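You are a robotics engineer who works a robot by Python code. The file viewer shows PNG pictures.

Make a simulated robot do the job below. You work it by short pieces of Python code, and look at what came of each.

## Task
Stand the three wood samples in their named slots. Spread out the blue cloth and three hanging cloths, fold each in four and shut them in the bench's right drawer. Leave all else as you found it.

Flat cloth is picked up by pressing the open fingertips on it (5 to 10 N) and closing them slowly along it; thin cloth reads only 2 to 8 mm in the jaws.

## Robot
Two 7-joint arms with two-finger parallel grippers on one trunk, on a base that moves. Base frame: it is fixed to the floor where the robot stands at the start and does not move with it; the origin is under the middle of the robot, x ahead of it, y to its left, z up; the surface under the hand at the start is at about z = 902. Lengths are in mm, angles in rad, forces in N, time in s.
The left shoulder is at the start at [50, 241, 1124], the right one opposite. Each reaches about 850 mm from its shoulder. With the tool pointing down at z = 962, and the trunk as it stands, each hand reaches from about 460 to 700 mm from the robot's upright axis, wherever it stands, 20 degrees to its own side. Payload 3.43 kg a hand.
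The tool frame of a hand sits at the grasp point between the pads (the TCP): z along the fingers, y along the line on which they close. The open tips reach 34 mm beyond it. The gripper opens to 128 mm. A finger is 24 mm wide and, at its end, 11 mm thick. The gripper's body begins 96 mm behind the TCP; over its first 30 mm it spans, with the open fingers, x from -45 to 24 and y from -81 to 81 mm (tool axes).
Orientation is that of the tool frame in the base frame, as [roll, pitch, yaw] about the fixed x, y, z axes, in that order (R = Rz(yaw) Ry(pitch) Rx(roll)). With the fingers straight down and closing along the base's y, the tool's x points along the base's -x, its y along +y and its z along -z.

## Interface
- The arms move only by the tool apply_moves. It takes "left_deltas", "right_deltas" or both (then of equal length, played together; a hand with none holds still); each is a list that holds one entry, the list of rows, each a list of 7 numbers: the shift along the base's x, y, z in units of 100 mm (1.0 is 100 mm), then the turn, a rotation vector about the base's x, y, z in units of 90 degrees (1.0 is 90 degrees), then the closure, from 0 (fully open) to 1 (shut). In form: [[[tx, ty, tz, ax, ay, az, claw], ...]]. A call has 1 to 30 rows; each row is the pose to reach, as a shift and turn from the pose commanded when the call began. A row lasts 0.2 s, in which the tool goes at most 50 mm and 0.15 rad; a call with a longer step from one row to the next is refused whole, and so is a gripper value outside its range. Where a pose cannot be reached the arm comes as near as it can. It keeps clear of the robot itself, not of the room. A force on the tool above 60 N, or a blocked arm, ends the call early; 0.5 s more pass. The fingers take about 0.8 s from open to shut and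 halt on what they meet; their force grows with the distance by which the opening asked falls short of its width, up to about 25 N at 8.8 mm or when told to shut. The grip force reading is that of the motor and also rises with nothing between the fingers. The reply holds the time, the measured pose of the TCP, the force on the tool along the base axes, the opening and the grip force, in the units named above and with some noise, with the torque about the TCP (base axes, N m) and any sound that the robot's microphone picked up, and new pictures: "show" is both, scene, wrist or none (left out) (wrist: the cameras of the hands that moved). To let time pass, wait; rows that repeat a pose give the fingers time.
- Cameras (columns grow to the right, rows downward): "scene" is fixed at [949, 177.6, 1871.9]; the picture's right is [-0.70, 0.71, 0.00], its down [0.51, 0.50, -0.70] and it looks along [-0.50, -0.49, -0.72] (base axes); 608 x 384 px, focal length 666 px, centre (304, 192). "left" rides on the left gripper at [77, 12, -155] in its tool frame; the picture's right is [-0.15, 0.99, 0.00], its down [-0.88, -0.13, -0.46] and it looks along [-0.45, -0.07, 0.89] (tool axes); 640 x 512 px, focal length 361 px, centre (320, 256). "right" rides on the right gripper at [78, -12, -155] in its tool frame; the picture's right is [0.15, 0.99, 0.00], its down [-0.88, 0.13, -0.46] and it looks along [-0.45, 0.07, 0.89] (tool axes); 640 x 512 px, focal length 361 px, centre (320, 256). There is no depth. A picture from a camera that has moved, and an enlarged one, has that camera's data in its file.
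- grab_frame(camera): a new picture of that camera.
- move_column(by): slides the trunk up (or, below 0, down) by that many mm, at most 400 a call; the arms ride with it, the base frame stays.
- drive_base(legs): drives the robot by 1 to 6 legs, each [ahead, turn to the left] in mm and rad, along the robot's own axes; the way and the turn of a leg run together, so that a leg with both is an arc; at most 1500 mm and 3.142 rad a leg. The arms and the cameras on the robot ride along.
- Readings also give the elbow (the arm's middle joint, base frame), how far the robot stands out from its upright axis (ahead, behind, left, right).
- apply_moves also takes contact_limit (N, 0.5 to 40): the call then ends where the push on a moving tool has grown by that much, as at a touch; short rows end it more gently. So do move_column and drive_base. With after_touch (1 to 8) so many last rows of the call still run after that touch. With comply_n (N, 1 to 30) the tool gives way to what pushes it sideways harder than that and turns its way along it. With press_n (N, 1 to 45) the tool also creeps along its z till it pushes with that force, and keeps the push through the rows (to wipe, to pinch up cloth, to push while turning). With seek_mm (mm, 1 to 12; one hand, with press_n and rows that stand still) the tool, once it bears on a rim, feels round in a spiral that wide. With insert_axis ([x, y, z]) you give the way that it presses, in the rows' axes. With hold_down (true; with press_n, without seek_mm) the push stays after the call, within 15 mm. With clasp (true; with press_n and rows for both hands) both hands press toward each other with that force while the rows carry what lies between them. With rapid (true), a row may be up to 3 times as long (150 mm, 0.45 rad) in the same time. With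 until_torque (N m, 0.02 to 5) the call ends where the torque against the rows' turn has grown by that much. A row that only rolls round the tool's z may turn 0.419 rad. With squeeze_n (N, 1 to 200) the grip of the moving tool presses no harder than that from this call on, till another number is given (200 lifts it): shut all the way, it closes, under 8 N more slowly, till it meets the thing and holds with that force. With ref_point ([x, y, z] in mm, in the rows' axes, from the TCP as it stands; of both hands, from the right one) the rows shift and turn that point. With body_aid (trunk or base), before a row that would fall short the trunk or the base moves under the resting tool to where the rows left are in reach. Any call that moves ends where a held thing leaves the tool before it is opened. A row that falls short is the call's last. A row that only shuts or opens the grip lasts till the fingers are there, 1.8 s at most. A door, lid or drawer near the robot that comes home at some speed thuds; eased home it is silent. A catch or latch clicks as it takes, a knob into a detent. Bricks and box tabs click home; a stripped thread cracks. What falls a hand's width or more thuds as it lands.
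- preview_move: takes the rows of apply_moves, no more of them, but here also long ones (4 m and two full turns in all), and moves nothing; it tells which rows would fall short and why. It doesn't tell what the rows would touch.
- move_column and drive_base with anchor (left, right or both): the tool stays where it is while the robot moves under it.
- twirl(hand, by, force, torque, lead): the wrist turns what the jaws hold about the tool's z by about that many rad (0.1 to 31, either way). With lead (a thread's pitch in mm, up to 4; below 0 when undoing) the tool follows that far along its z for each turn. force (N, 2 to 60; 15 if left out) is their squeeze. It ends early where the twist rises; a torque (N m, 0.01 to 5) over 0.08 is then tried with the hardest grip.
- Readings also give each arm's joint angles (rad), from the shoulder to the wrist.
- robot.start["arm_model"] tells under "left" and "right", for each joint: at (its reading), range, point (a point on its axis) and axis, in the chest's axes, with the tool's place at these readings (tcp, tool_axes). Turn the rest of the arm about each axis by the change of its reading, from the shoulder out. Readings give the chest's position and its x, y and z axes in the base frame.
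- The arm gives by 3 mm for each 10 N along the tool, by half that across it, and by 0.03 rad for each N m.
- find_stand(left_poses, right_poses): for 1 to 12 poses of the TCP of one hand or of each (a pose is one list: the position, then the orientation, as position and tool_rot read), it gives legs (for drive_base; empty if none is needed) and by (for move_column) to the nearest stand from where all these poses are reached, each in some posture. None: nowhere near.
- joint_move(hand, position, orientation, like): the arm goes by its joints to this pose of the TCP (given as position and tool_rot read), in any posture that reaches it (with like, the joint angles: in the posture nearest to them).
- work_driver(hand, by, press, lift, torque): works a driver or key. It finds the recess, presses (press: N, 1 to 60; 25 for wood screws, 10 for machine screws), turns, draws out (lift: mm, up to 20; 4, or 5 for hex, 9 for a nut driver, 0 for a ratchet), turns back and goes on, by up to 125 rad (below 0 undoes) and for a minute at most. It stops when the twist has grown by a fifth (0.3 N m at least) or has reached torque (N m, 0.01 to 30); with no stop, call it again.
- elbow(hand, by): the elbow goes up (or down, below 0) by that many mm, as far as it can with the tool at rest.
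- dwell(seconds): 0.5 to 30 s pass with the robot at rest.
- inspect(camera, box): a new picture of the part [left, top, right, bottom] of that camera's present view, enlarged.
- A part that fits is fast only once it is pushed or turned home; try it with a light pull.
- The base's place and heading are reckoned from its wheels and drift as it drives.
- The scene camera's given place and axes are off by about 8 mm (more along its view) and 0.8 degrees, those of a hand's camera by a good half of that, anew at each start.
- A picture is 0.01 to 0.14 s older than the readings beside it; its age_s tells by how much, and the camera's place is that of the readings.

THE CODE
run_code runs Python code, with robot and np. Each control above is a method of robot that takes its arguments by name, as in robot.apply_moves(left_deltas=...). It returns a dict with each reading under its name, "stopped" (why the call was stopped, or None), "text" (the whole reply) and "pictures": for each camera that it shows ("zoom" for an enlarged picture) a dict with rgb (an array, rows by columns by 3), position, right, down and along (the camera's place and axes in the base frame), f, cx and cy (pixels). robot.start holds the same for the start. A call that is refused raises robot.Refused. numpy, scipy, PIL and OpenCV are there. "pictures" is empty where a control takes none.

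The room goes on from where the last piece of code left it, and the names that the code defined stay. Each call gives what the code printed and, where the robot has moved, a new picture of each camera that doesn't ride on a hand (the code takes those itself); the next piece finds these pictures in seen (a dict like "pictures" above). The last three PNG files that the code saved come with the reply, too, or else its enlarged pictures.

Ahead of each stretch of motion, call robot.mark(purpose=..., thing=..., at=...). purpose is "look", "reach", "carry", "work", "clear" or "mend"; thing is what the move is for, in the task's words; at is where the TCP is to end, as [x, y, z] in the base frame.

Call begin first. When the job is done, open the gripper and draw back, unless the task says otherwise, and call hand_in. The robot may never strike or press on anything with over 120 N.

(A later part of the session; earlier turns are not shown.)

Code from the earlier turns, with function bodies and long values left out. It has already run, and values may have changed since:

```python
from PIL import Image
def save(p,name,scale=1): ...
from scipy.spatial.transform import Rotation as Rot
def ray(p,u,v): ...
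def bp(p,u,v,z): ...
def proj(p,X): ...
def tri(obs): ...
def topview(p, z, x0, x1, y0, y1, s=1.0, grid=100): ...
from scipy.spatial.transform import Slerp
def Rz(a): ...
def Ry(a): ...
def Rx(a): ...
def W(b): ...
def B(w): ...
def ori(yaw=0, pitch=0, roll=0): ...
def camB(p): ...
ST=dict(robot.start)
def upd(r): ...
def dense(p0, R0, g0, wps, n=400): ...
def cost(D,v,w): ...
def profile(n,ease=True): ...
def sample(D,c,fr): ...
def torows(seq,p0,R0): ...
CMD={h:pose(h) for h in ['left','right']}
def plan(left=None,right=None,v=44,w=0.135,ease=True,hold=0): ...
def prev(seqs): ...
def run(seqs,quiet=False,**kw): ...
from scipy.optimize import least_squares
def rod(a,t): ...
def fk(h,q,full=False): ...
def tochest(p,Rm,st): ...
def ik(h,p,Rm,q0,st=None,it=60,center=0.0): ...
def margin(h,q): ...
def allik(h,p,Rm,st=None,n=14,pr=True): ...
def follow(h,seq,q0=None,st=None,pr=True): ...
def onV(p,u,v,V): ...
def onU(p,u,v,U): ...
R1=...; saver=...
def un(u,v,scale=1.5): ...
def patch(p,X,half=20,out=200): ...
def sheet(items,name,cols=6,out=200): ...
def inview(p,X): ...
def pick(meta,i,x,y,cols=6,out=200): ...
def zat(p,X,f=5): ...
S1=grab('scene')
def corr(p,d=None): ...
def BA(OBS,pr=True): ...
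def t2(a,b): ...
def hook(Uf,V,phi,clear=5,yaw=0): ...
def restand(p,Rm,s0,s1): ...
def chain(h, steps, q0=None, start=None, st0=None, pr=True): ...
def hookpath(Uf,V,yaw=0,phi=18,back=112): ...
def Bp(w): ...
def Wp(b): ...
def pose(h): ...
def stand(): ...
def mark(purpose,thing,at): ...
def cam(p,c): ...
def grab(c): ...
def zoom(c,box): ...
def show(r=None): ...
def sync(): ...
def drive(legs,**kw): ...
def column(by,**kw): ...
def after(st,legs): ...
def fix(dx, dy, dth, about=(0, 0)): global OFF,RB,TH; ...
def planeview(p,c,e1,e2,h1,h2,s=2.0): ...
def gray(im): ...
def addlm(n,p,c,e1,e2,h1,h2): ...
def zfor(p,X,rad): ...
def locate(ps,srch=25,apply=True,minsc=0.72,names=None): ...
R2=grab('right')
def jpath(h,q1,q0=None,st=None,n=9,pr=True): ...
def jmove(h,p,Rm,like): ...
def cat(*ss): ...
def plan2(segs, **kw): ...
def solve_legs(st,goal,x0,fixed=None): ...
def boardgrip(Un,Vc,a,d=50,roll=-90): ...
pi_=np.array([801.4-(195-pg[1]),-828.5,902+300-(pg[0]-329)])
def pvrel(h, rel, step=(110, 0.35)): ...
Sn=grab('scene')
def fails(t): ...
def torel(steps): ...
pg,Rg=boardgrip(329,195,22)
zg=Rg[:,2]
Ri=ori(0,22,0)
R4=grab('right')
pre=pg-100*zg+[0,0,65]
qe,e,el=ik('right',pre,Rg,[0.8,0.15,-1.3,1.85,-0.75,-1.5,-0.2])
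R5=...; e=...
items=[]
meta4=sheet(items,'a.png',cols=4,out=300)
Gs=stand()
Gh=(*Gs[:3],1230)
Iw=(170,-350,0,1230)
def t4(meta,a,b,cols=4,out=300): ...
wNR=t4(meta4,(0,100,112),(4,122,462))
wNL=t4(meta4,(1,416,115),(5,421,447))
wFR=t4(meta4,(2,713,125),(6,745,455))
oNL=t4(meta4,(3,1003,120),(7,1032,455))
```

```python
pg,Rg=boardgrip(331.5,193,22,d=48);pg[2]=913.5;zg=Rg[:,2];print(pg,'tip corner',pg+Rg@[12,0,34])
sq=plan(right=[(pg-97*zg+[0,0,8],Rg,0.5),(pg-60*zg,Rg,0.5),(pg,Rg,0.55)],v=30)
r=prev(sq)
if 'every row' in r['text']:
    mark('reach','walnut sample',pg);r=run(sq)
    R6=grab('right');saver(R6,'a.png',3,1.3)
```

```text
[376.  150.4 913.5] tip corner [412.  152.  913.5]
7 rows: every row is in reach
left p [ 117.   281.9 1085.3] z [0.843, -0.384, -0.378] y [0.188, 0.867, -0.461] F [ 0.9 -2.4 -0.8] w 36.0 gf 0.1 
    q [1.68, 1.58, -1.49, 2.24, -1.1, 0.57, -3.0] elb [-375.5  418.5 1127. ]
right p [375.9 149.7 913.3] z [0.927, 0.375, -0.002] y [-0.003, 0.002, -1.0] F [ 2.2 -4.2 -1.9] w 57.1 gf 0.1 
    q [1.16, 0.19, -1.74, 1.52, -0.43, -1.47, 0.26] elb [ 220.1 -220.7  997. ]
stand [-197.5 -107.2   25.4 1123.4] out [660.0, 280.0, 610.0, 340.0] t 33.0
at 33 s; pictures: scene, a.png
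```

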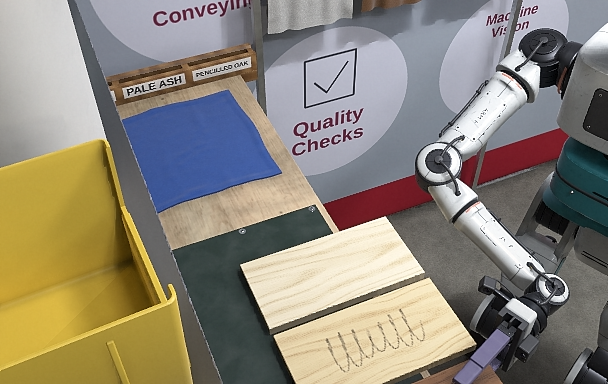

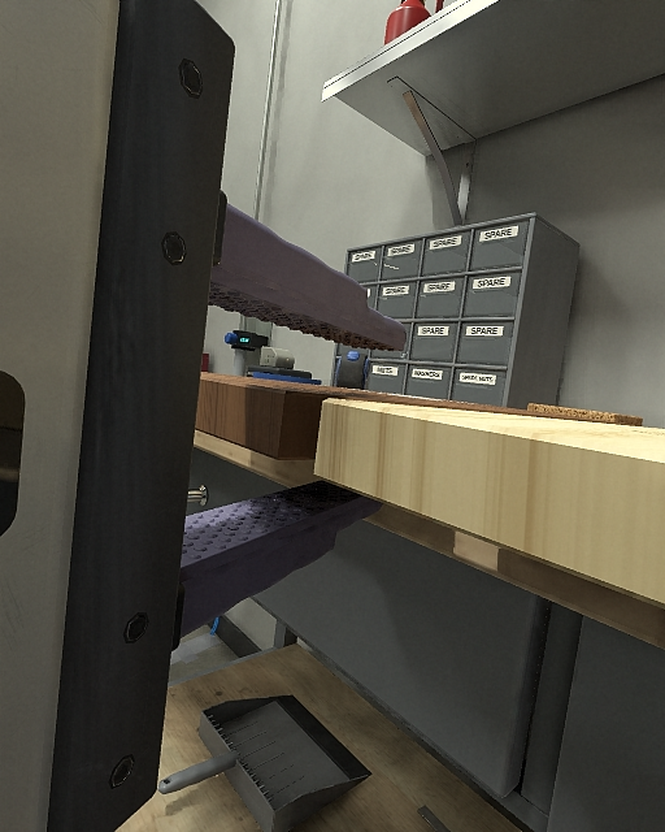

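```python
def grip(h,gs,**kw):
    return run({h:[(CMD[h][0],CMD[h][1],g) for g in gs]},**kw)
r=grip('right',[0.72,0.84,1.0])
R7=grab('right')
if 10<ST['right_grip_width']<20:
    mark('carry','walnut sample',CMD['right'][0]+[0,0,104]);r=column(104)
    R8=grab('right');saver(R8,'a.png',3,1.3);L8=grab('left');saver(L8,'b.png')
```

```text
left p [ 117.1  282.1 1085.2] z [0.843, -0.384, -0.378] y [0.188, 0.867, -0.461] F [ 0.9 -2.4 -0.8] w 36.0 gf 0.1 
    q [1.68, 1.58, -1.49, 2.24, -1.1, 0.58, -3.0] elb [-375.5  418.5 1127. ]
right p [376.1 149.7 912.8] z [0.927, 0.375, -0.0] y [-0.001, 0.002, -1.0] F [ 3.1 -4.  -1.4] w 19.0 gf 24.7 
    q [1.16, 0.19, -1.74, 1.51, -0.43, -1.47, 0.26] elb [ 220.1 -220.7  997. ]
stand [-197.5 -107.2   25.4 1123.4] out [660.0, 280.0, 610.0, 340.0] t 34.3
left p [ 117.4  282.1 1188.3] z [0.842, -0.383, -0.38] y [0.187, 0.867, -0.462] F [-1.4 -0.   0. ] w 36.0 gf 0.1 
    q [1.66, 1.58, -1.47, 2.24, -1.1, 0.58, -3.0] elb [-375.5  418.5 1230. ]
right p [ 376.8  149.9 1015.1] z [0.926, 0.376, -0.005] y [-0.005, -0.002, -1.0] F [ 2.7 -4.3 -8.9] w 19.0 gf 25.5 
    q [1.16, 0.19, -1.75, 1.52, -0.42, -1.47, 0.26] elb [ 220.1 -220.7 1101. ]
stand [-197.5 -107.2   25.4 1226.9] out [670.0, 280.0, 610.0, 340.0] t 36.1
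at 36 s; pictures: scene, a.png, b.png
```

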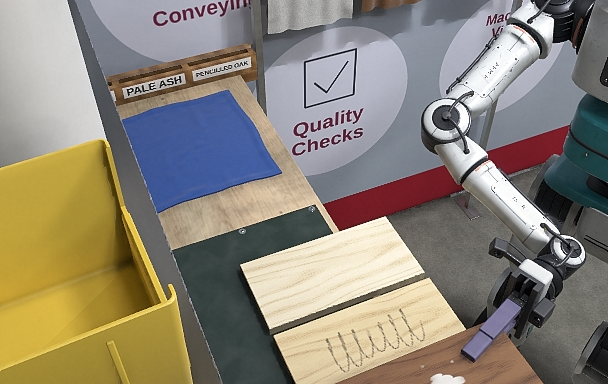

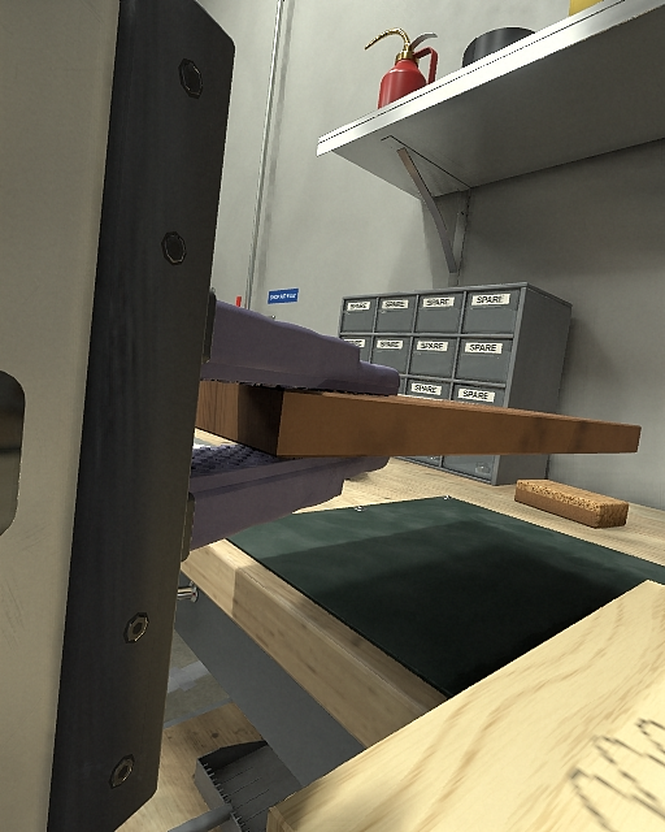

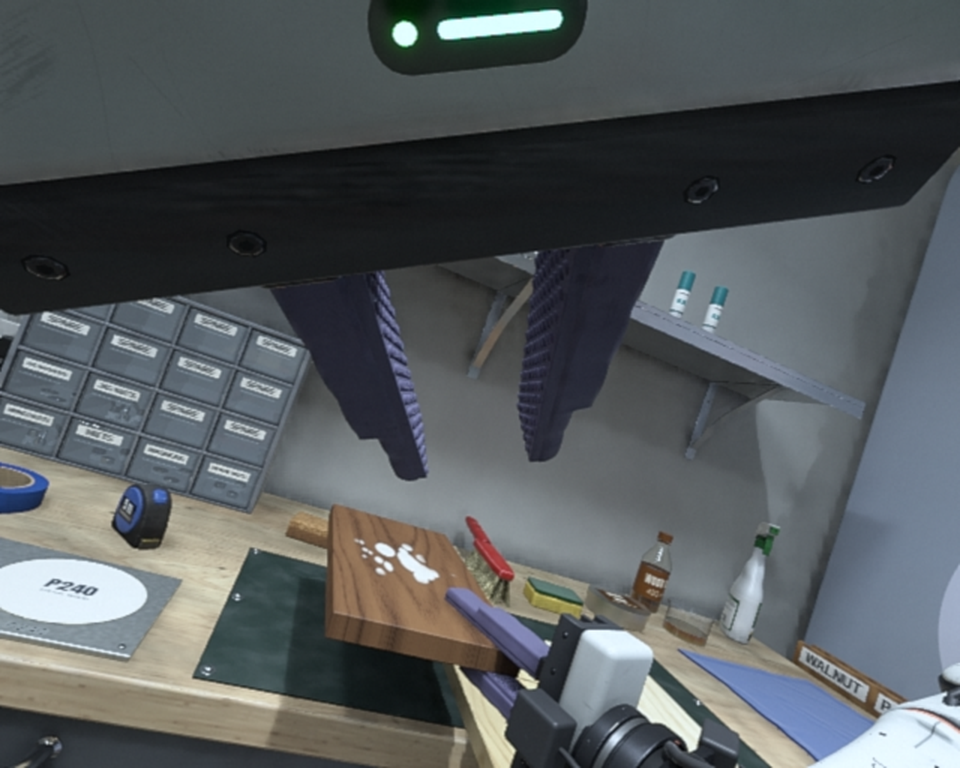

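```python
def camrel(p,st):
    Rc=Rz(np.radians(st[2]));q=dict(p);q['position']=Rc.T@(p['position']-[st[0],st[1],0])
    for k in ['right','down','along']: q[k]=Rc.T@p[k]
    return q
a=Sn['rgb'][120:384,420:608];b=S1['rgb'][120:384,420:608]
Image.fromarray(np.hstack([a,b])).resize((376*3,264*3),Image.LANCZOS).save('a.png')
print('wall',tri([(corr(R1),*un(487,264)),(R2,*un(100,200))][:1]+[(R2,*un(0,0))])[0] if False else '')
print('wall',tri([(corr(R1),*un(662,366)),(R2,*un(402,333))]),tri([(corr(R1),*un(583,357)),(R2,*un(313,322))]))
print('post top',tri([(corr(R1),*un(641,407)),(R2,*un(372,379))]))
print('white corner',tri([(corr(R1),*un(657,580)),(R2,*un(393,572))]))
```

```text
wall 
wall (array([ 349.7, -913.6, 1171.8]), [array([ 0.1, -0.5]), array([-0.1,  0.6])]) (array([ 432.9, -916.2, 1171.5]), [array([ 0.1, -0.5]), array([-0.1,  0.6])])
post top (array([ 361.7, -829.7, 1131. ]), [array([-0. , -0.5]), array([0. , 0.5])])
white corner (array([ 327.1, -824.2,  980. ]), [array([-0., -0.]), array([0., 0.])])
at 36 s; pictures: a.png
```

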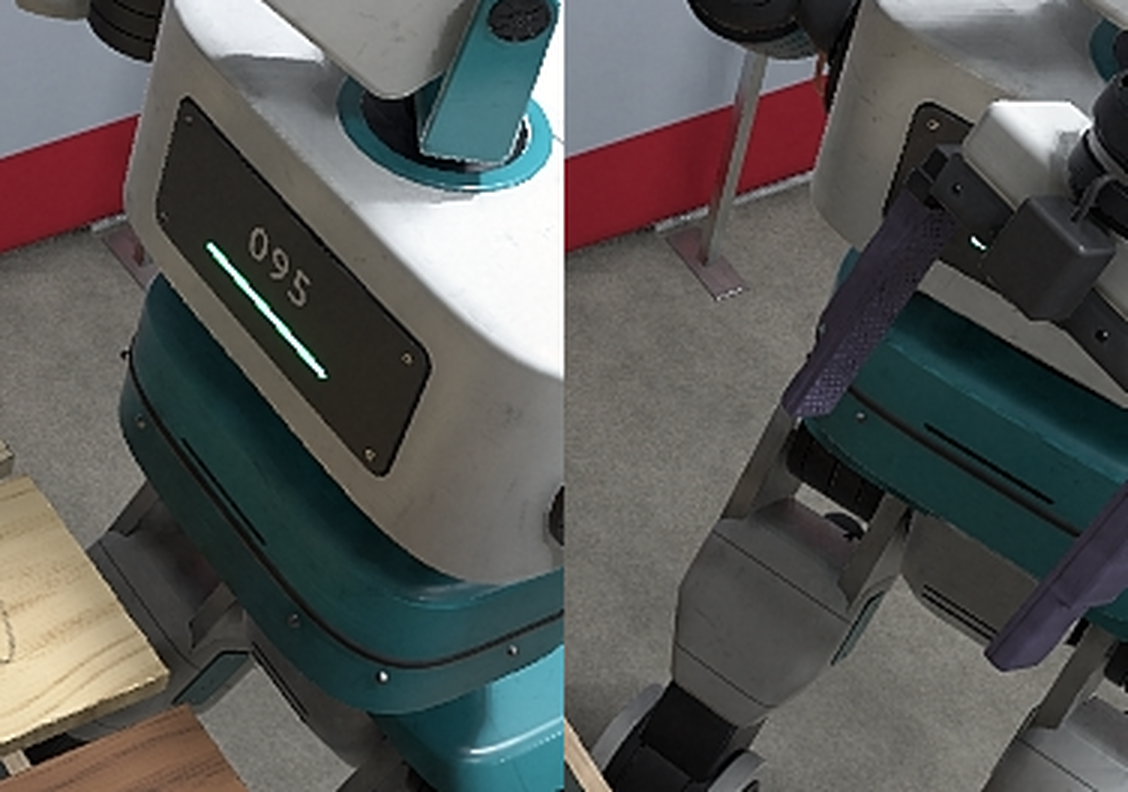

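```python
A_=camrel(Sn,(110.2,19.7,0));B_=camrel(corr(S1),(0,-2.3,22.5))
f1=lambda x,y:(420+x/3,120+y/3);f2=lambda x,y:(420+(x-564)/3,120+y/3)
print('display screw',tri([(A_,*f1(188,120)),(B_,*f2(933,125))]))
print('pelvis bolt',tri([(A_,*f1(141,423)),(B_,*f2(861,416))]))
print('pelvis slit',tri([(A_,*f1(265,543)),(B_,*f2(1052,502))]))
print('knee',bp(camrel(grab('scene'),stand()),500,320,420))
def boardpts(p,Rm,Un,Vc):
    C=np.array([[Un+a,Vc+b,913.] for a in (0,300) for b in (-75,75)]);return (C-p)@Rm
BT=boardpts(pg,Rg,331.5,193)
def chkboard(seq,BT):
    for p,Rm,*_ in seq[::2]+[seq[-1]]:
        C=p+BT@Rm.T;print('  tcp',p,'zmin %.0f'%C[:,2].min(),'low corner',C[C[:,2].argmin()])
Iw=(150,-310,8,1227)
cr=restand(np.array([480,-200,1250.]),Rz(np.radians(-8))@Ri,(0,0,0,0),(*stand()[:3],0));print(cr[0])
p0,R0_=CMD['right']
mid=Slerp([0,1],Rot.from_matrix([R0_,cr[1]]))
wp=[(p0+[-5,-70,80],mid(0.15).as_matrix()),(cr[0]+[20,70,-50],mid(0.6).as_matrix()),cr]
sq=plan(right=wp,w=0.11);chkboard(sq['right'],BT);prev(sq)
print(pvrel('right',wp+torel([('st',Iw),('ins',[(pi_+[0,0,75],Ri),(pi_,Ri)])])))
_=allik('right',pi_+[0,0,75],Ri,Iw)
```

```text
display screw (array([ 142.6,  -89.6, 1159.3]), [array([-0.3,  0.7]), array([ 0.1, -0.7])])
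pelvis bolt (array([131.1, -78.7, 914.9]), [array([ 0., -0.]), array([-0.,  0.])])
pelvis slit (array([132.7,  40.4, 941.6]), [array([-0.3,  0.7]), array([ 0. , -0.7])])
knee [ 131.7 -127.   420. ]
[ 321.9  -82.1 1250. ]
  tcp [ 376.   134.1 1033.1] zmin 1020 low corner [ 630.2   95.  1020.3]
  tcp [ 372.1   82.6 1092. ] zmin 1036 low corner [ 615.5   19.5 1036.2]
  tcp [ 366.3   52.8 1127. ] zmin 1028 low corner [ 589.9  -27.8 1027.9]
  tcp [ 358.4   29.4 1155.5] zmin 1015 low corner [ 554.3  -61.3 1015.1]
  tcp [ 349.8    9.2 1179.1] zmin 1001 low corner [ 511.4  -83.9 1001.5]
  tcp [ 342.3  -10.9 1198.9] zmin 990 low corner [464.5 -98.4 989.8]
  tcp [ 336.   -31.8 1216.5] zmin 983 low corner [ 415.8 -106.   983.1]
  tcp [ 330.2  -51.9 1231.8] zmin 983 low corner [ 366.3 -105.8  982.6]
  tcp [ 324.9  -71.1 1244.3] zmin 988 low corner [318.2 -98.5 988.3]
  tcp [ 321.9  -82.1 1250. ] zmin 995 low corner [290.9 -91.3 994.5]
  tcp [ 321.9  -82.1 1250. ] zmin 995 low corner [290.9 -91.3 994.5]
19 rows: every row is in reach
12: every row is in reach
    [2.14, 0.22, 1.68, 0.88, 1.31, 1.53, 2.18] margin 0.48 elbow [ 495.  -593.2 1385.9]
    [2.11, 0.22, 1.62, 0.88, -1.77, -1.56, -0.97] margin 0.45 elbow [ 499.2 -592.  1379.3]
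    [-0.64, 2.16, 0.7, 0.88, 2.0, -1.45, -0.12] margin 0.41 elbow [ 388.1 -773.7 1363.7]
    [2.13, 1.08, -1.66, 0.88, 1.54, -1.67, -0.08] margin 0.34 elbow [ 407.3 -784.6 1311.8]
    [-0.5, 2.46, -0.1, 0.88, -0.39, 1.23, 2.78] margin 0.11 elbow [ 392.2 -718.5 1426.9]
at 36 s; pictures: scene
```

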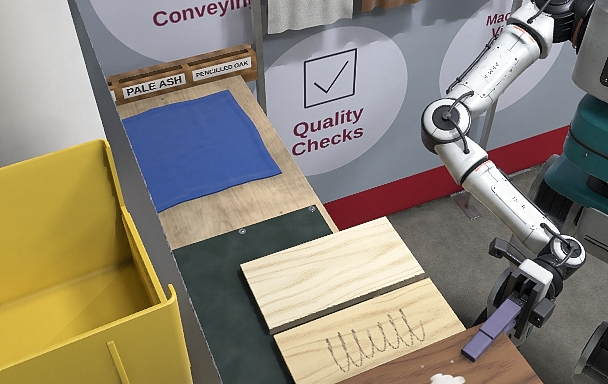

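```python
mark('carry','walnut sample',cr[0]);r=run(sq)
R9=grab('right');saver(R9,'a.png',2,1.3)
legs=solve_legs(stand(),Iw,[(0,-80),(420,60)]);print(legs)
def sweep(legs,extra={},n=4):
    st=stand();s0=st;items={'rT':CMD['right'][0],'rE':Bp(ST['right_elbow']),'lT':CMD['left'][0],'lE':Bp(ST['left_elbow']),**extra}
    for d,t in legs:
        for k in range(1,n+1):
            s=after(st,[(d*k/n,t*k/n)]);print(np.round(s[:3]).tolist(),{k_:np.round(restand(v,np.eye(3),s0,s)[0][:2]).tolist() for k_,v in items.items()})
        st=s
sweep(legs)
```

```text
left p [ 117.4  282.2 1189. ] z [0.842, -0.384, -0.378] y [0.188, 0.867, -0.461] F [ 1.  -3.8  1.4] w 36.0 gf 0.0 
    q [1.66, 1.58, -1.46, 2.24, -1.1, 0.58, -3.0] elb [-375.5  418.5 1230. ]
right p [ 320.6  -81.6 1252.4] z [0.363, 0.105, -0.926] y [-0.298, 0.955, -0.008] F [ 0.7 -1.5 -8. ] w 19.0 gf 25.2 
    q [2.07, 0.71, -1.41, 1.74, 1.67, -1.84, 1.17] elb [ 224.6 -381.1 1348. ]
stand [-197.5 -107.2   25.4 1226.5] out [510.0, 280.0, 610.0, 490.0] t 40.6
[[0.0, -93.9], [434.0, 76.5]]
[-198.0, -107.0, 2.0] {'rT': [289.0, -291.0], 'rE': [81.0, -527.0], 'lT': [246.0, 124.0], 'lE': [-151.0, 446.0]}
[-198.0, -107.0, -22.0] {'rT': [175.0, -470.0], 'rE': [-110.0, -603.0], 'lT': [302.0, -72.0], 'lE': [65.0, 382.0]}
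[-198.0, -107.0, -45.0] {'rT': [0.0, -588.0], 'rE': [-314.0, -597.0], 'lT': [275.0, -273.0], 'lE': [238.0, 237.0]}
[-198.0, -107.0, -69.0] {'rT': [-208.0, -627.0], 'rE': [-500.0, -510.0], 'lT': [169.0, -448.0], 'lE': [339.0, 35.0]}
[-142.0, -200.0, -49.0] {'rT': [19.0, -694.0], 'rE': [-295.0, -679.0], 'lT': [316.0, -401.0], 'lE': [319.0, 110.0]}
[-59.0, -269.0, -30.0] {'rT': [255.0, -684.0], 'rE': [-47.0, -772.0], 'lT': [440.0, -309.0], 'lE': [275.0, 175.0]}
[42.0, -307.0, -11.0] {'rT': [474.0, -596.0], 'rE': [218.0, -778.0], 'lT': [527.0, -182.0], 'lE': [212.0, 221.0]}
[150.0, -310.0, 8.0] {'rT': [653.0, -441.0], 'rE': [471.0, -698.0], 'lT': [567.0, -33.0], 'lE': [137.0, 245.0]}
at 41 s; pictures: scene, a.png
```

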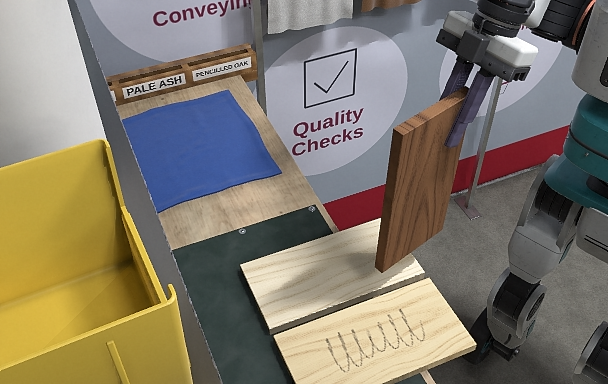

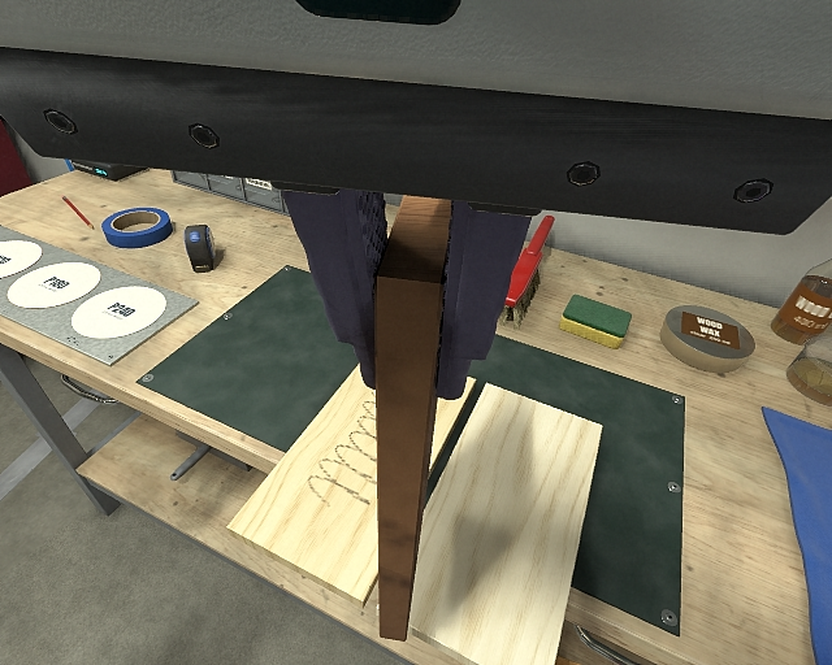

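```python
legs=solve_legs(stand(),Iw,[(0,-63),(260,0),(150,46)]);print(legs);sweep(legs,n=2)
mark('carry','walnut sample',[653,-441,1252]);r=drive(legs)
R10=grab('right');L10=grab('left');saver(R10,'a.png',2,1.3);saver(L10,'b.png',2,1.3)
locate([R10,L10],apply=False)
```

```text
[[0.0, -64.0], [262.7, -0.0], [151.6, 46.6]]
[-198.0, -107.0, -7.0] {'rT': [256.0, -361.0], 'rE': [15.0, -563.0], 'lT': [276.0, 56.0], 'lE': [-70.0, 433.0]}
[-198.0, -107.0, -39.0] {'rT': [53.0, -563.0], 'rE': [-259.0, -607.0], 'lT': [290.0, -220.0], 'lE': [197.0, 283.0]}
[-95.0, -189.0, -39.0] {'rT': [155.0, -645.0], 'rE': [-156.0, -689.0], 'lT': [393.0, -302.0], 'lE': [300.0, 201.0]}
[8.0, -271.0, -39.0] {'rT': [258.0, -727.0], 'rE': [-53.0, -771.0], 'lT': [496.0, -383.0], 'lE': [402.0, 119.0]}
[75.0, -305.0, -15.0] {'rT': [485.0, -625.0], 'rE': [216.0, -788.0], 'lT': [567.0, -215.0], 'lE': [283.0, 209.0]}
[150.0, -310.0, 8.0] {'rT': [653.0, -441.0], 'rE': [471.0, -698.0], 'lT': [567.0, -33.0], 'lE': [137.0, 245.0]}
left p [ 564.4  -30.9 1189.4] z [0.69, -0.617, -0.378] y [0.438, 0.772, -0.461] F [-0.9 -1.3  0.2] w 36.0 gf 0.1 
    q [1.66, 1.58, -1.46, 2.23, -1.1, 0.58, -3.0] elb [ 134.7  246.  1230. ]
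right p [ 649.5 -439.2 1251.7] z [0.375, -0.006, -0.927] y [0.001, 1.0, -0.006] F [ 0.6 -0.5 -7.2] w 19.0 gf 25.2 
    q [2.06, 0.71, -1.4, 1.74, 1.67, -1.84, 1.17] elb [ 469.  -695.7 1347. ]
stand [ 143.7 -306.9    7.9 1226.6] out [510.0, 280.0, 610.0, 490.0] t 47.7
drift [-3.81, -2.77, -0.47] [('labW1', 'r', 0.87, [0.0, 0.3]), ('labW2', 'r', 0.87, [-0.0, -0.4])]
at 48 s; pictures: scene, a.png, b.png
```

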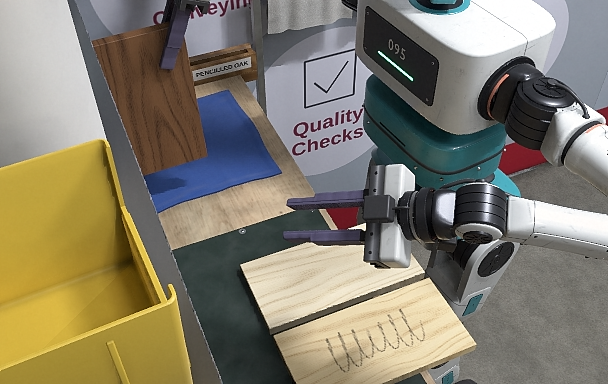

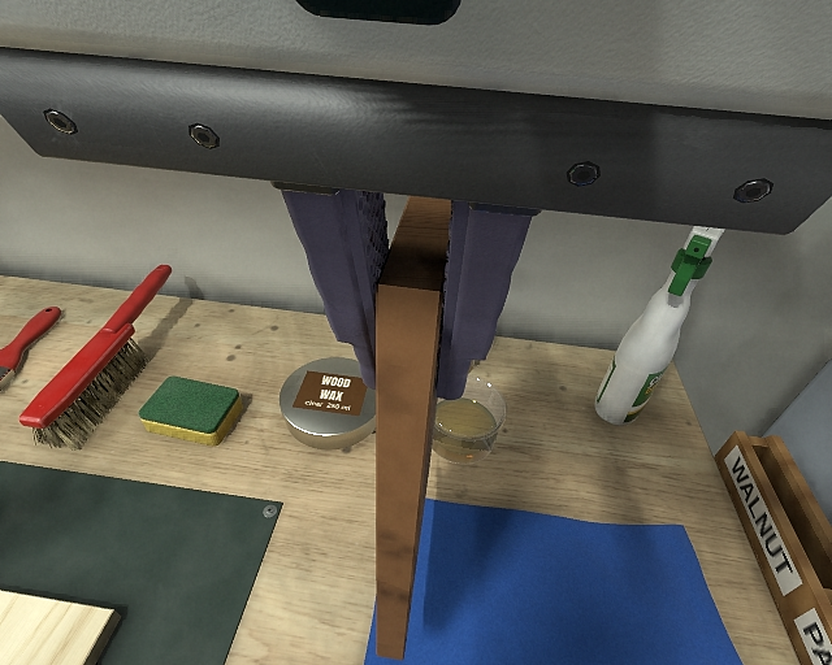

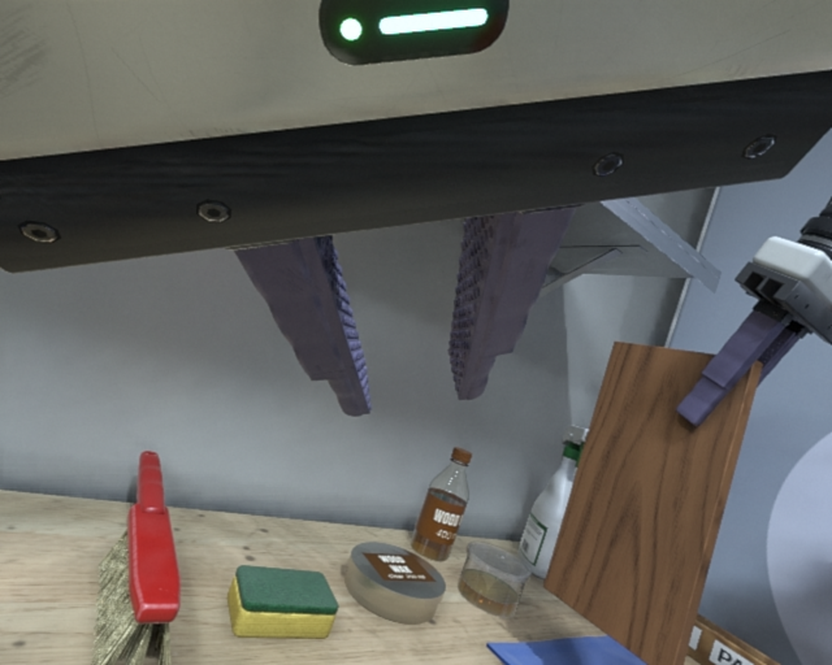

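```python
tp,Rm=pose('right')
C=tp+BT@Rm.T;print(C)   # order: topNear, topFar, botNear, botFar
S10=grab('scene')
items=[]
for k,i,p in [('tN',0,L10),('tF',1,L10),('bF',3,L10),('bN',2,S10)]:
    X=C[i]+9*Rm[:,1];q=zat(p,X,4);items.append((k,q,X,28*q['f']/np.linalg.norm(X-q['position'])))
for k,i,p in [('tN',0,R10),('bN',2,R10)]:
    X=C[i];q=zat(p,X,4);items.append((k,q,X,(16 if k=='tN' else 28)*q['f']/np.linalg.norm(X-q['position'])))
meta5=sheet(items,'a.png',cols=3,out=400)
```

```text
[[ 617.1 -438.4 1296.2]
 [ 767.1 -438.6 1296.2]
 [ 617.1 -440.3  996.2]
 [ 767.1 -440.4  996.2]]
at 48 s; pictures: a.png
```

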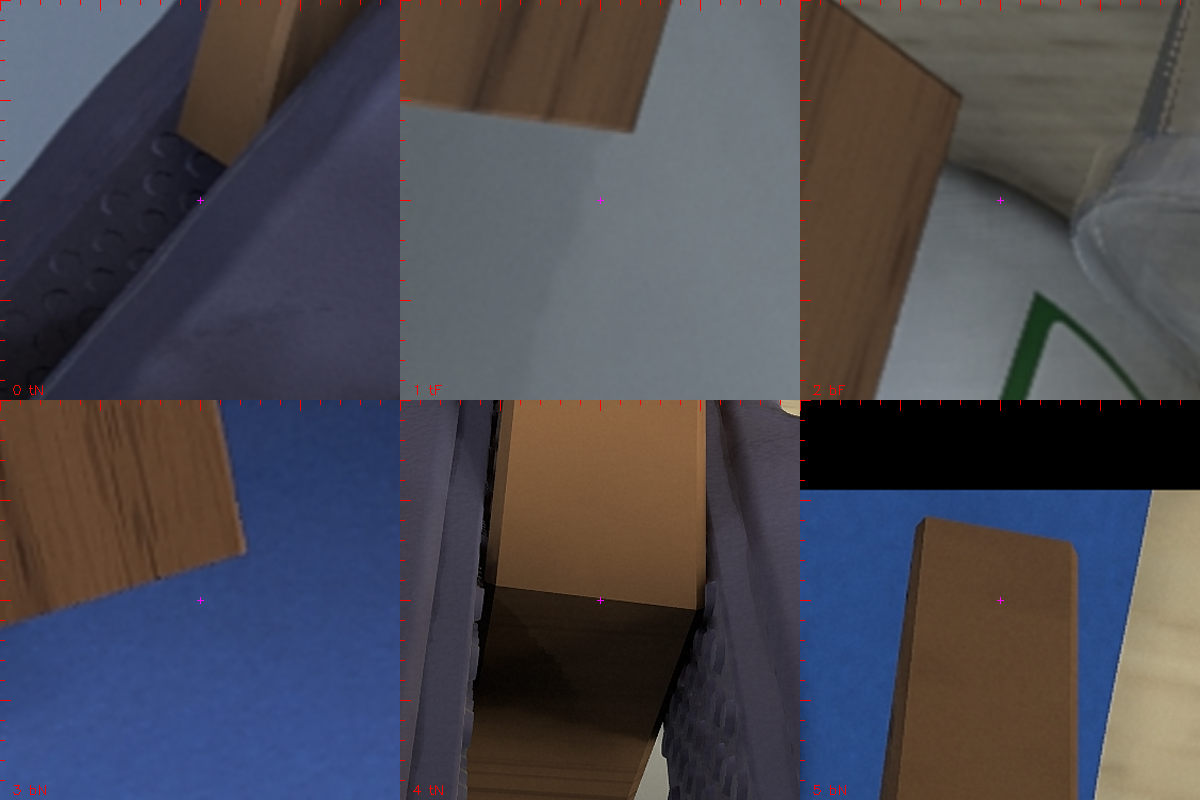

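```python
def fitboard(obs,tp,Rm,Tp,TR,pr=True):
    # board frame: x width (near->far), y thickness, z up, origin bottom centre; Tp,TR its pose in the tool frame
    piv=TR.T@(-Tp)
    def mk(x):
        R2=TR@Rot.from_rotvec(x[3:]).as_matrix();return TR@x[:3]-R2@piv,R2
    def res(x):
        p2,R2=mk(x);r=[]
        for Xb,(q,u,v),sg in obs:
            X=tp+Rm@(p2+R2@np.array(Xb,float));r+=list((proj(q,X)-[u,v])*((X-q['position'])@q['along'])/q['f']/sg)
        return np.array(r+[x[0]/6,x[1]/1,x[2]/6,x[3]/0.015,x[4]/0.1,x[5]/0.008])
    s=least_squares(res,np.zeros(6),x_scale=[1,1,1,.01,.01,.01])
    if pr: print('fit',s.x[:3],np.degrees(s.x[3:]).round(2).tolist(),'res',res(s.x)[:-6])
    return mk(s.x)
def boardT(BT):
    o=(BT[2]+BT[3])/2;x=(BT[3]-BT[2])/150;z=(BT[0]-BT[2])/300;return o,np.stack([x,np.cross(z,x),z],1)
Tp,TR=boardT(BT)
pk=lambda i,x,y:pick(meta5,i,x,y,cols=3,out=400)
obs=[([75,8,300],pk(1,633,132),1.5),([75,8,0],pk(2,961,97),1.5),([-75,-8,300],pk(0,178,134),1.5),([-75,0,300],pk(4,596,597),0.3),([-75,0,0],pk(5,999.5,531),0.7)]
Tp,TR=fitboard(obs,tp,Rm,Tp,TR);print(tp+Rm@Tp,np.round(Rm@TR,3).tolist())
print('scene sees bN at',onV(*pk(3,245,551),(tp+Rm@(Tp+TR@[-75,9,0]))[1]),'model',tp+Rm@(Tp+TR@[-75,9,0]))
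```

```text
fit [ 2.2 -0.3 -4.1] [-0.25, 1.91, -0.23] res [ 0.4  0.8  0.4  0.7  0.5  0.5 -0.1 -0.3  0.  -0.5]
[ 685.8 -441.9  990.9] [[0.999, 0.005, 0.033], [-0.005, 1.0, 0.01], [-0.033, -0.01, 0.999]]
scene sees bN at [ 609.6 -432.5 1001.5] model [ 610.9 -432.5  993.3]
at 48 s; pictures: none, as the robot has not moved
```

```python
locate([R10,L10])
def tcpfor(o,Rb=np.eye(3)):
    Rt=Rb@TR.T;return np.array(o,float)-Rt@Tp,Rt
SL={'wal':np.array([801.4,-828.6,0]),'ash':np.array([632,-828.1,0]),'oak':np.array([462.6,-827.4,0])}
p1,R1_=tcpfor(SL['wal']+[0,0,960]);print(p1)
sq=plan(right=[(p1+[-50,130,25],R1_),(p1+[-5,20,14],R1_),(p1,R1_)],v=38)
follow('right',sq['right']);r=prev(sq)
if 'every row' in r['text']:
    mark('carry','walnut sample',p1);r=run(sq)
    R11=grab('right');L11=grab('left');S11=grab('scene')
    q1=zat(R11,[780,-828,955],2.5);saver(q1,'a.png',2,1.3)
    q2=zat(L11,[800,-820,955],5);saver(q2,'b.png',2,1.6)
    q3=zat(S11,[716,-825,955],6);save(q3,'c.png',1.6)
```

```text
drift [-3.82, -2.77, -0.47] [('labW1', 'r', 0.87, [0.0, 0.3]), ('labW2', 'r', 0.87, [-0.0, -0.4])]
[ 756.4 -828.9 1219.5]
right err 0.0 margin 0.21 jump 0.17 [2.11, 1.1, -1.68, 0.91, 1.57, -1.6, -0.07] [ 392.  -788.7 1306.9]
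12 rows: every row is in reach
left p [ 562.8  -37.6 1189.6] z [0.684, -0.624, -0.378] y [0.446, 0.767, -0.461] F [-0.3 -2.5 -0.1] w 36.0 gf 0.1 
    q [1.66, 1.58, -1.46, 2.23, -1.1, 0.58, -3.0] elb [ 135.5  243.3 1230. ]
right p [ 755.5 -829.7 1220.1] z [0.405, 0.001, -0.914] y [0.0, 1.0, 0.001] F [-0.8 -1.1 -8.2] w 19.0 gf 24.6 
    q [2.0, 1.11, -1.47, 0.94, 1.46, -1.66, -0.06] elb [ 397.2 -791.9 1293.9]
stand [ 140.1 -309.7    7.4 1226.4] out [570.0, 280.0, 610.0, 660.0] t 51.1
at 51 s; pictures: scene, a.png, b.png, c.png
```

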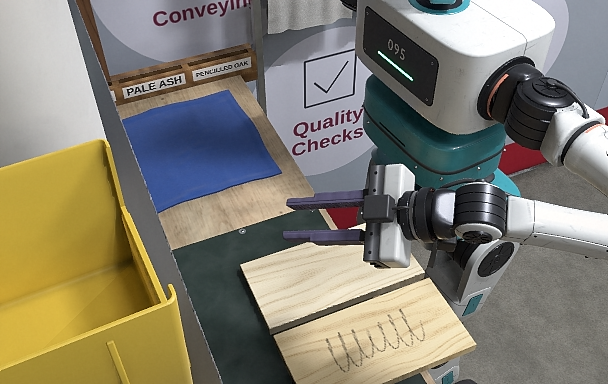

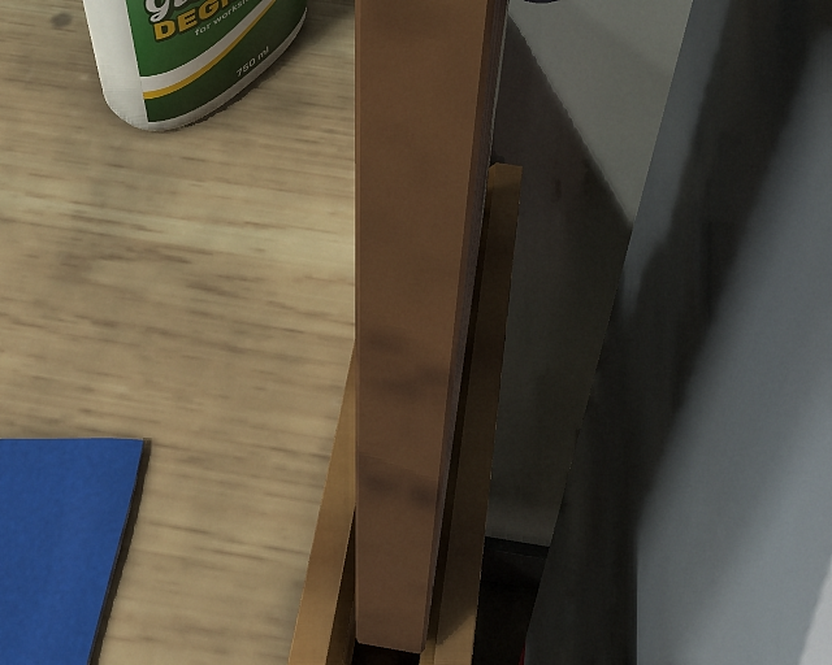

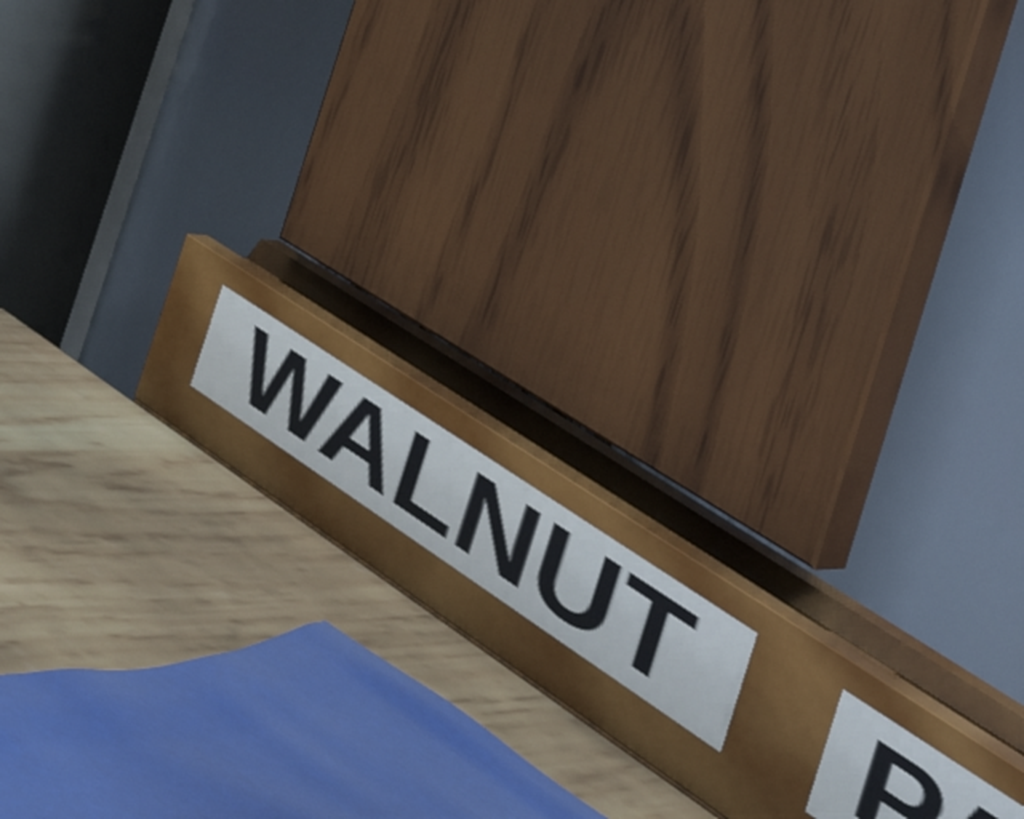

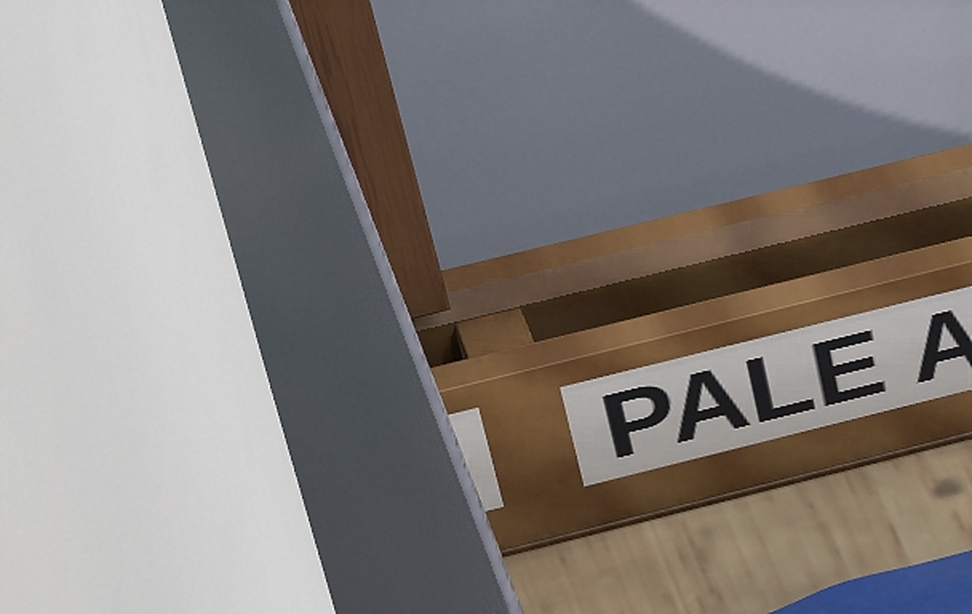

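```python
def up(q,x,y,s): H_,W_=q['rgb'].shape[:2];return (W_-0.5-x/s,H_-0.5-y/s)
print('scene slot corner',bp(q3,456/1.6,323/1.6,945.3),'board',onV(q3,450/1.6,309/1.6,-819.6))
print('left label TR/TL',onV(q2,*up(q2,757,632,1.6),-803.7),onV(q2,*up(q2,223,285,1.6),-803.7),'ash TL',onV(q2,*up(q2,843,689,1.6),-803.7),'rack far',onV(q2,*up(q2,189,234,1.6),-803.7))
print('left board near',onV(q2,*up(q2,818,568,1.6),-819.6),'far',onV(q2,*up(q2,281,236,1.6),-819.6),'slot near',onV(q2,*up(q2,810,583,1.6),-838.4))
q4=zoom('right',[280,0,387,85]);saver(q4,'a.png',2,1.6)
Image.fromarray(planeview(q2,[800,-819.6,965],[-1,0,0],[0,0,-1],110,45,5)).save('b.png')
```

```text
scene slot corner [ 724.5 -838.8  945.3] board [ 726.3 -819.6  962.6]
left label TR/TL [ 724.4 -803.7  944.3] [ 874.4 -803.7  944.4] ash TL [ 704.3 -803.7  944.1] rack far [ 888.3 -803.7  951.7]
left board near [ 721.8 -819.6  961.9] far [ 871.1 -819.6  961.6] slot near [ 729.  -838.4  952.7]
at 51 s; pictures: a.png, b.png
```

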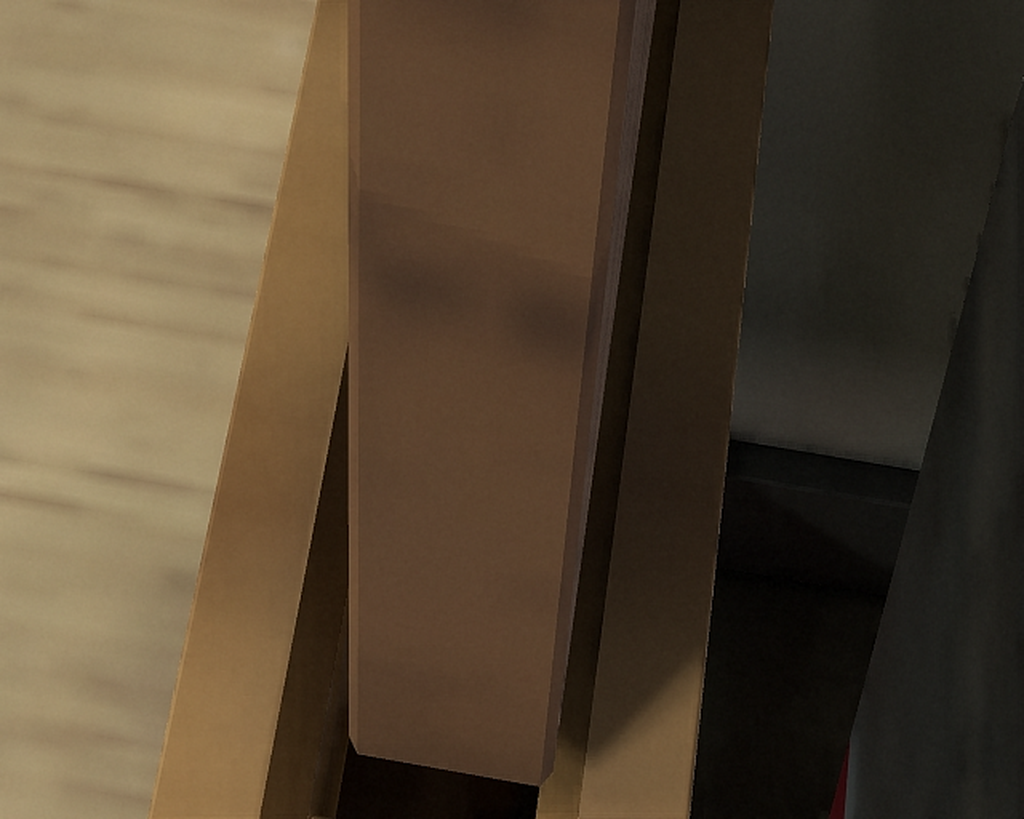

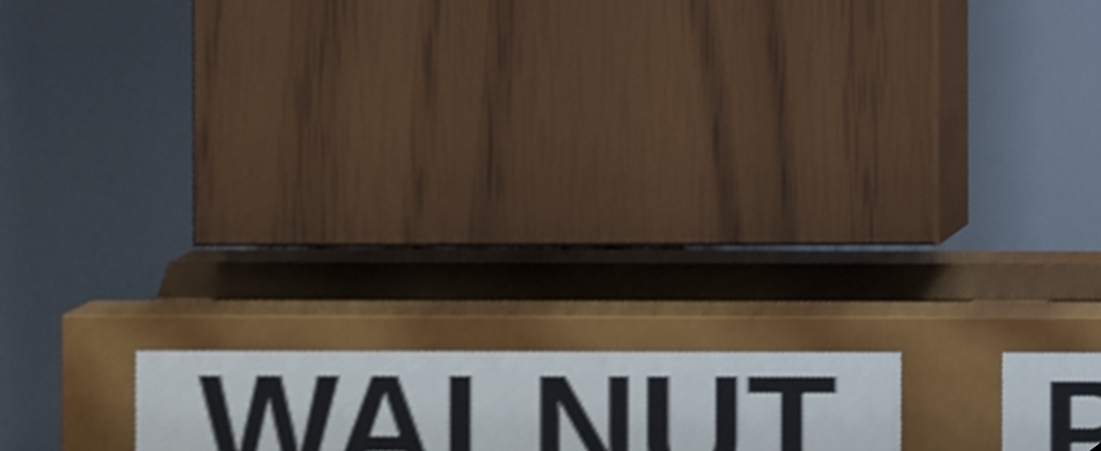

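```python
p2=p1+[0.8,2,-4]
sq=plan(right=[(p2,R1_),(p2-[0,0,62],R1_)],v=8,ease=False)
mark('carry','walnut sample',p2-[0,0,57]);r=run(sq,contact_limit=6)
print('bottom',pose('right')[0]+pose('right')[1]@Tp)
q2=zat(L11,[800,-820,955],4);saver(q2,'b.png',2,1.4)
R12=grab('right');saver(R12,'a.png',2,1.3)
```

```text
STOPPED: stopped in row 9 (right hand): the force on the tool changed by as much as was asked; the commanded pose now lies on the row's line, as far along as the tool got
left p [ 562.5  -37.2 1189.5] z [0.684, -0.624, -0.378] y [0.445, 0.768, -0.461] F [ 1.8 -1.4  1. ] w 36.0 gf 0.0 
    q [1.66, 1.58, -1.46, 2.23, -1.1, 0.58, -3.0] elb [ 135.5  243.3 1230. ]
right p [ 755.8 -826.8 1160.9] z [0.409, -0.0, -0.913] y [-0.0, 1.0, -0.0] F [ 0.3 -0.6 -3.9] w 19.0 gf 24.8 
    q [1.9, 1.21, -1.53, 1.1, 1.51, -1.52, 0.01] elb [ 378.3 -809.2 1269. ]
stand [ 140.1 -309.7    7.4 1226.3] out [570.0, 280.0, 610.0, 650.0] t 54.5
  > stopped in row 9 (right hand): the force on the tool changed by as much as was asked; the commanded pose now lies on the row's line, as far along as the tool got
bottom [ 801.7 -827.9  901.6]
at 55 s; pictures: scene, b.png, a.png
```

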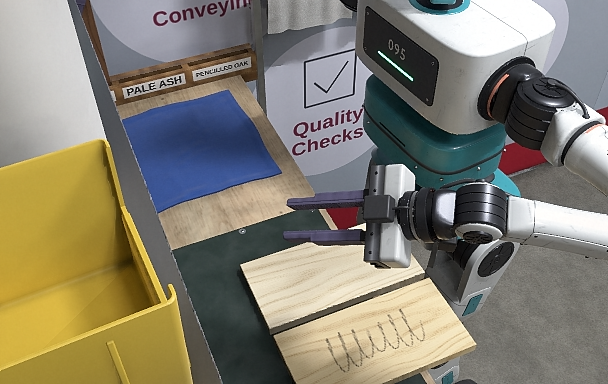

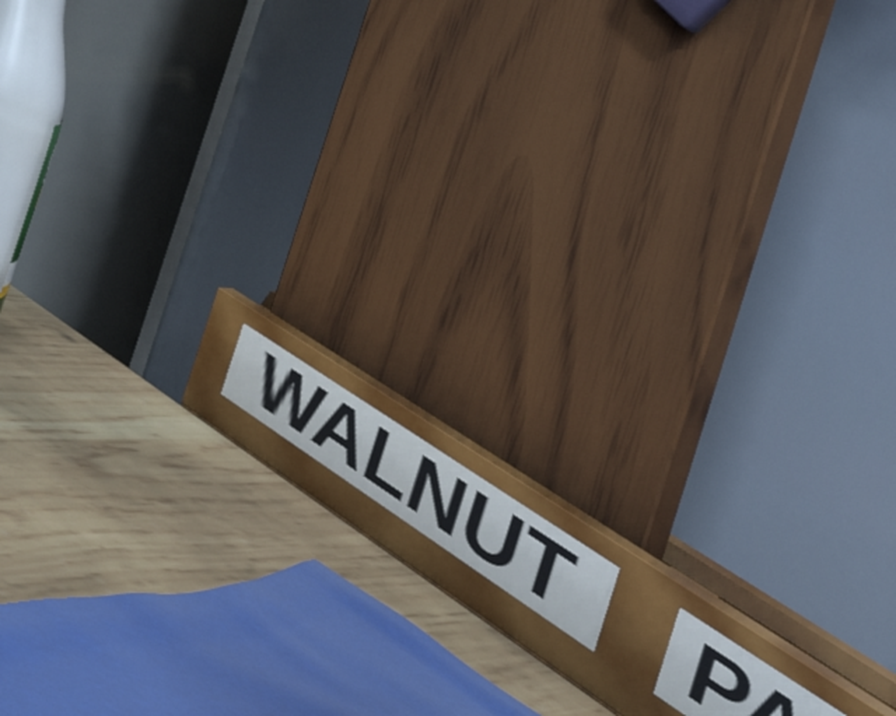

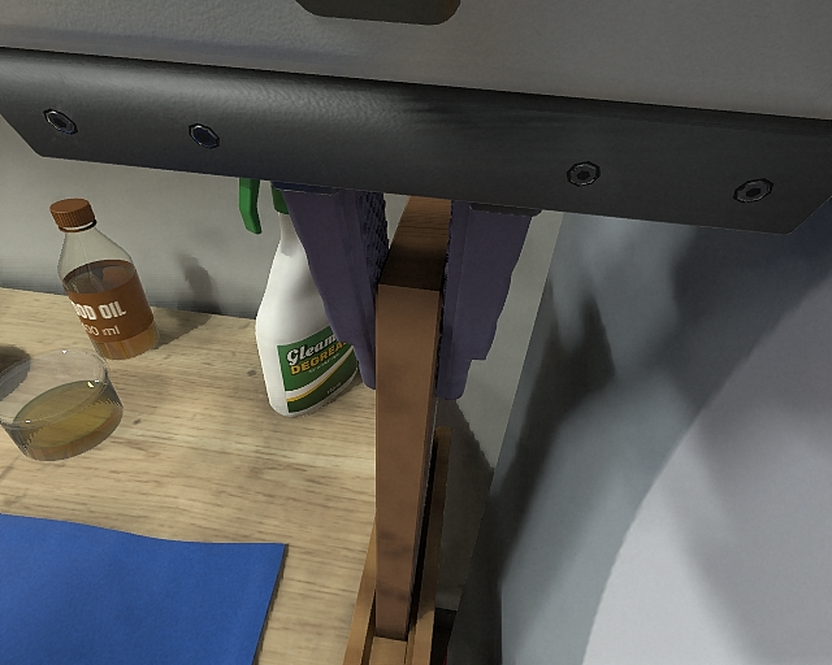

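```python
p0,R0_=CMD['right'];z0=R0_[:,2]
Ga=after(stand(),[(-340,0)]);print(Ga)
def boardgrip2(Un,Vc,a=22,d=46,off=29): return np.array([Un+d,Vc-off,913.5]),ori(a,90,-90)
pga,Rga=boardgrip2(328,-137.5);zg=Rga[:,2];print(pga)
via=restand(pga-100*zg+[40,-30,150],Rga,Ga,stand());print(via[0])
sl=Slerp([0,1],Rot.from_matrix([R0_,via[1]]))
segs=[(dict(right=[(p0,R0_,0.55)]),dict(hold=1)),(dict(right=[(p0-80*z0,R0_),(p0-95*z0+[-25,70,15],sl(0.08).as_matrix()),([670,-530,1200],sl(0.5).as_matrix()),via]),{})]
sq=plan2(segs);follow('right',sq['right']);r=prev(sq)
print(pvrel('right',[s[:2] for s in sq['right'][3::4]]+[via]+torel([('st',Ga),('g',[(pga-100*zg,Rga),(pga,Rga)])])))
```

```text
(np.float64(-197.06762511912652), np.float64(-353.70136951758747), np.float64(7.442807115478664), 1226.3)
[ 374.  -166.5  913.5]
[ 658.4 -189.9 1063.5]
right err 0.0 margin 0.05 jump 0.20 [1.43, 0.19, -1.99, 1.93, -0.31, -1.57, 0.36] [ 527.1 -544.1 1173.9]
23 rows: every row is in reach
13: every row is in reach
at 55 s; pictures: scene
```

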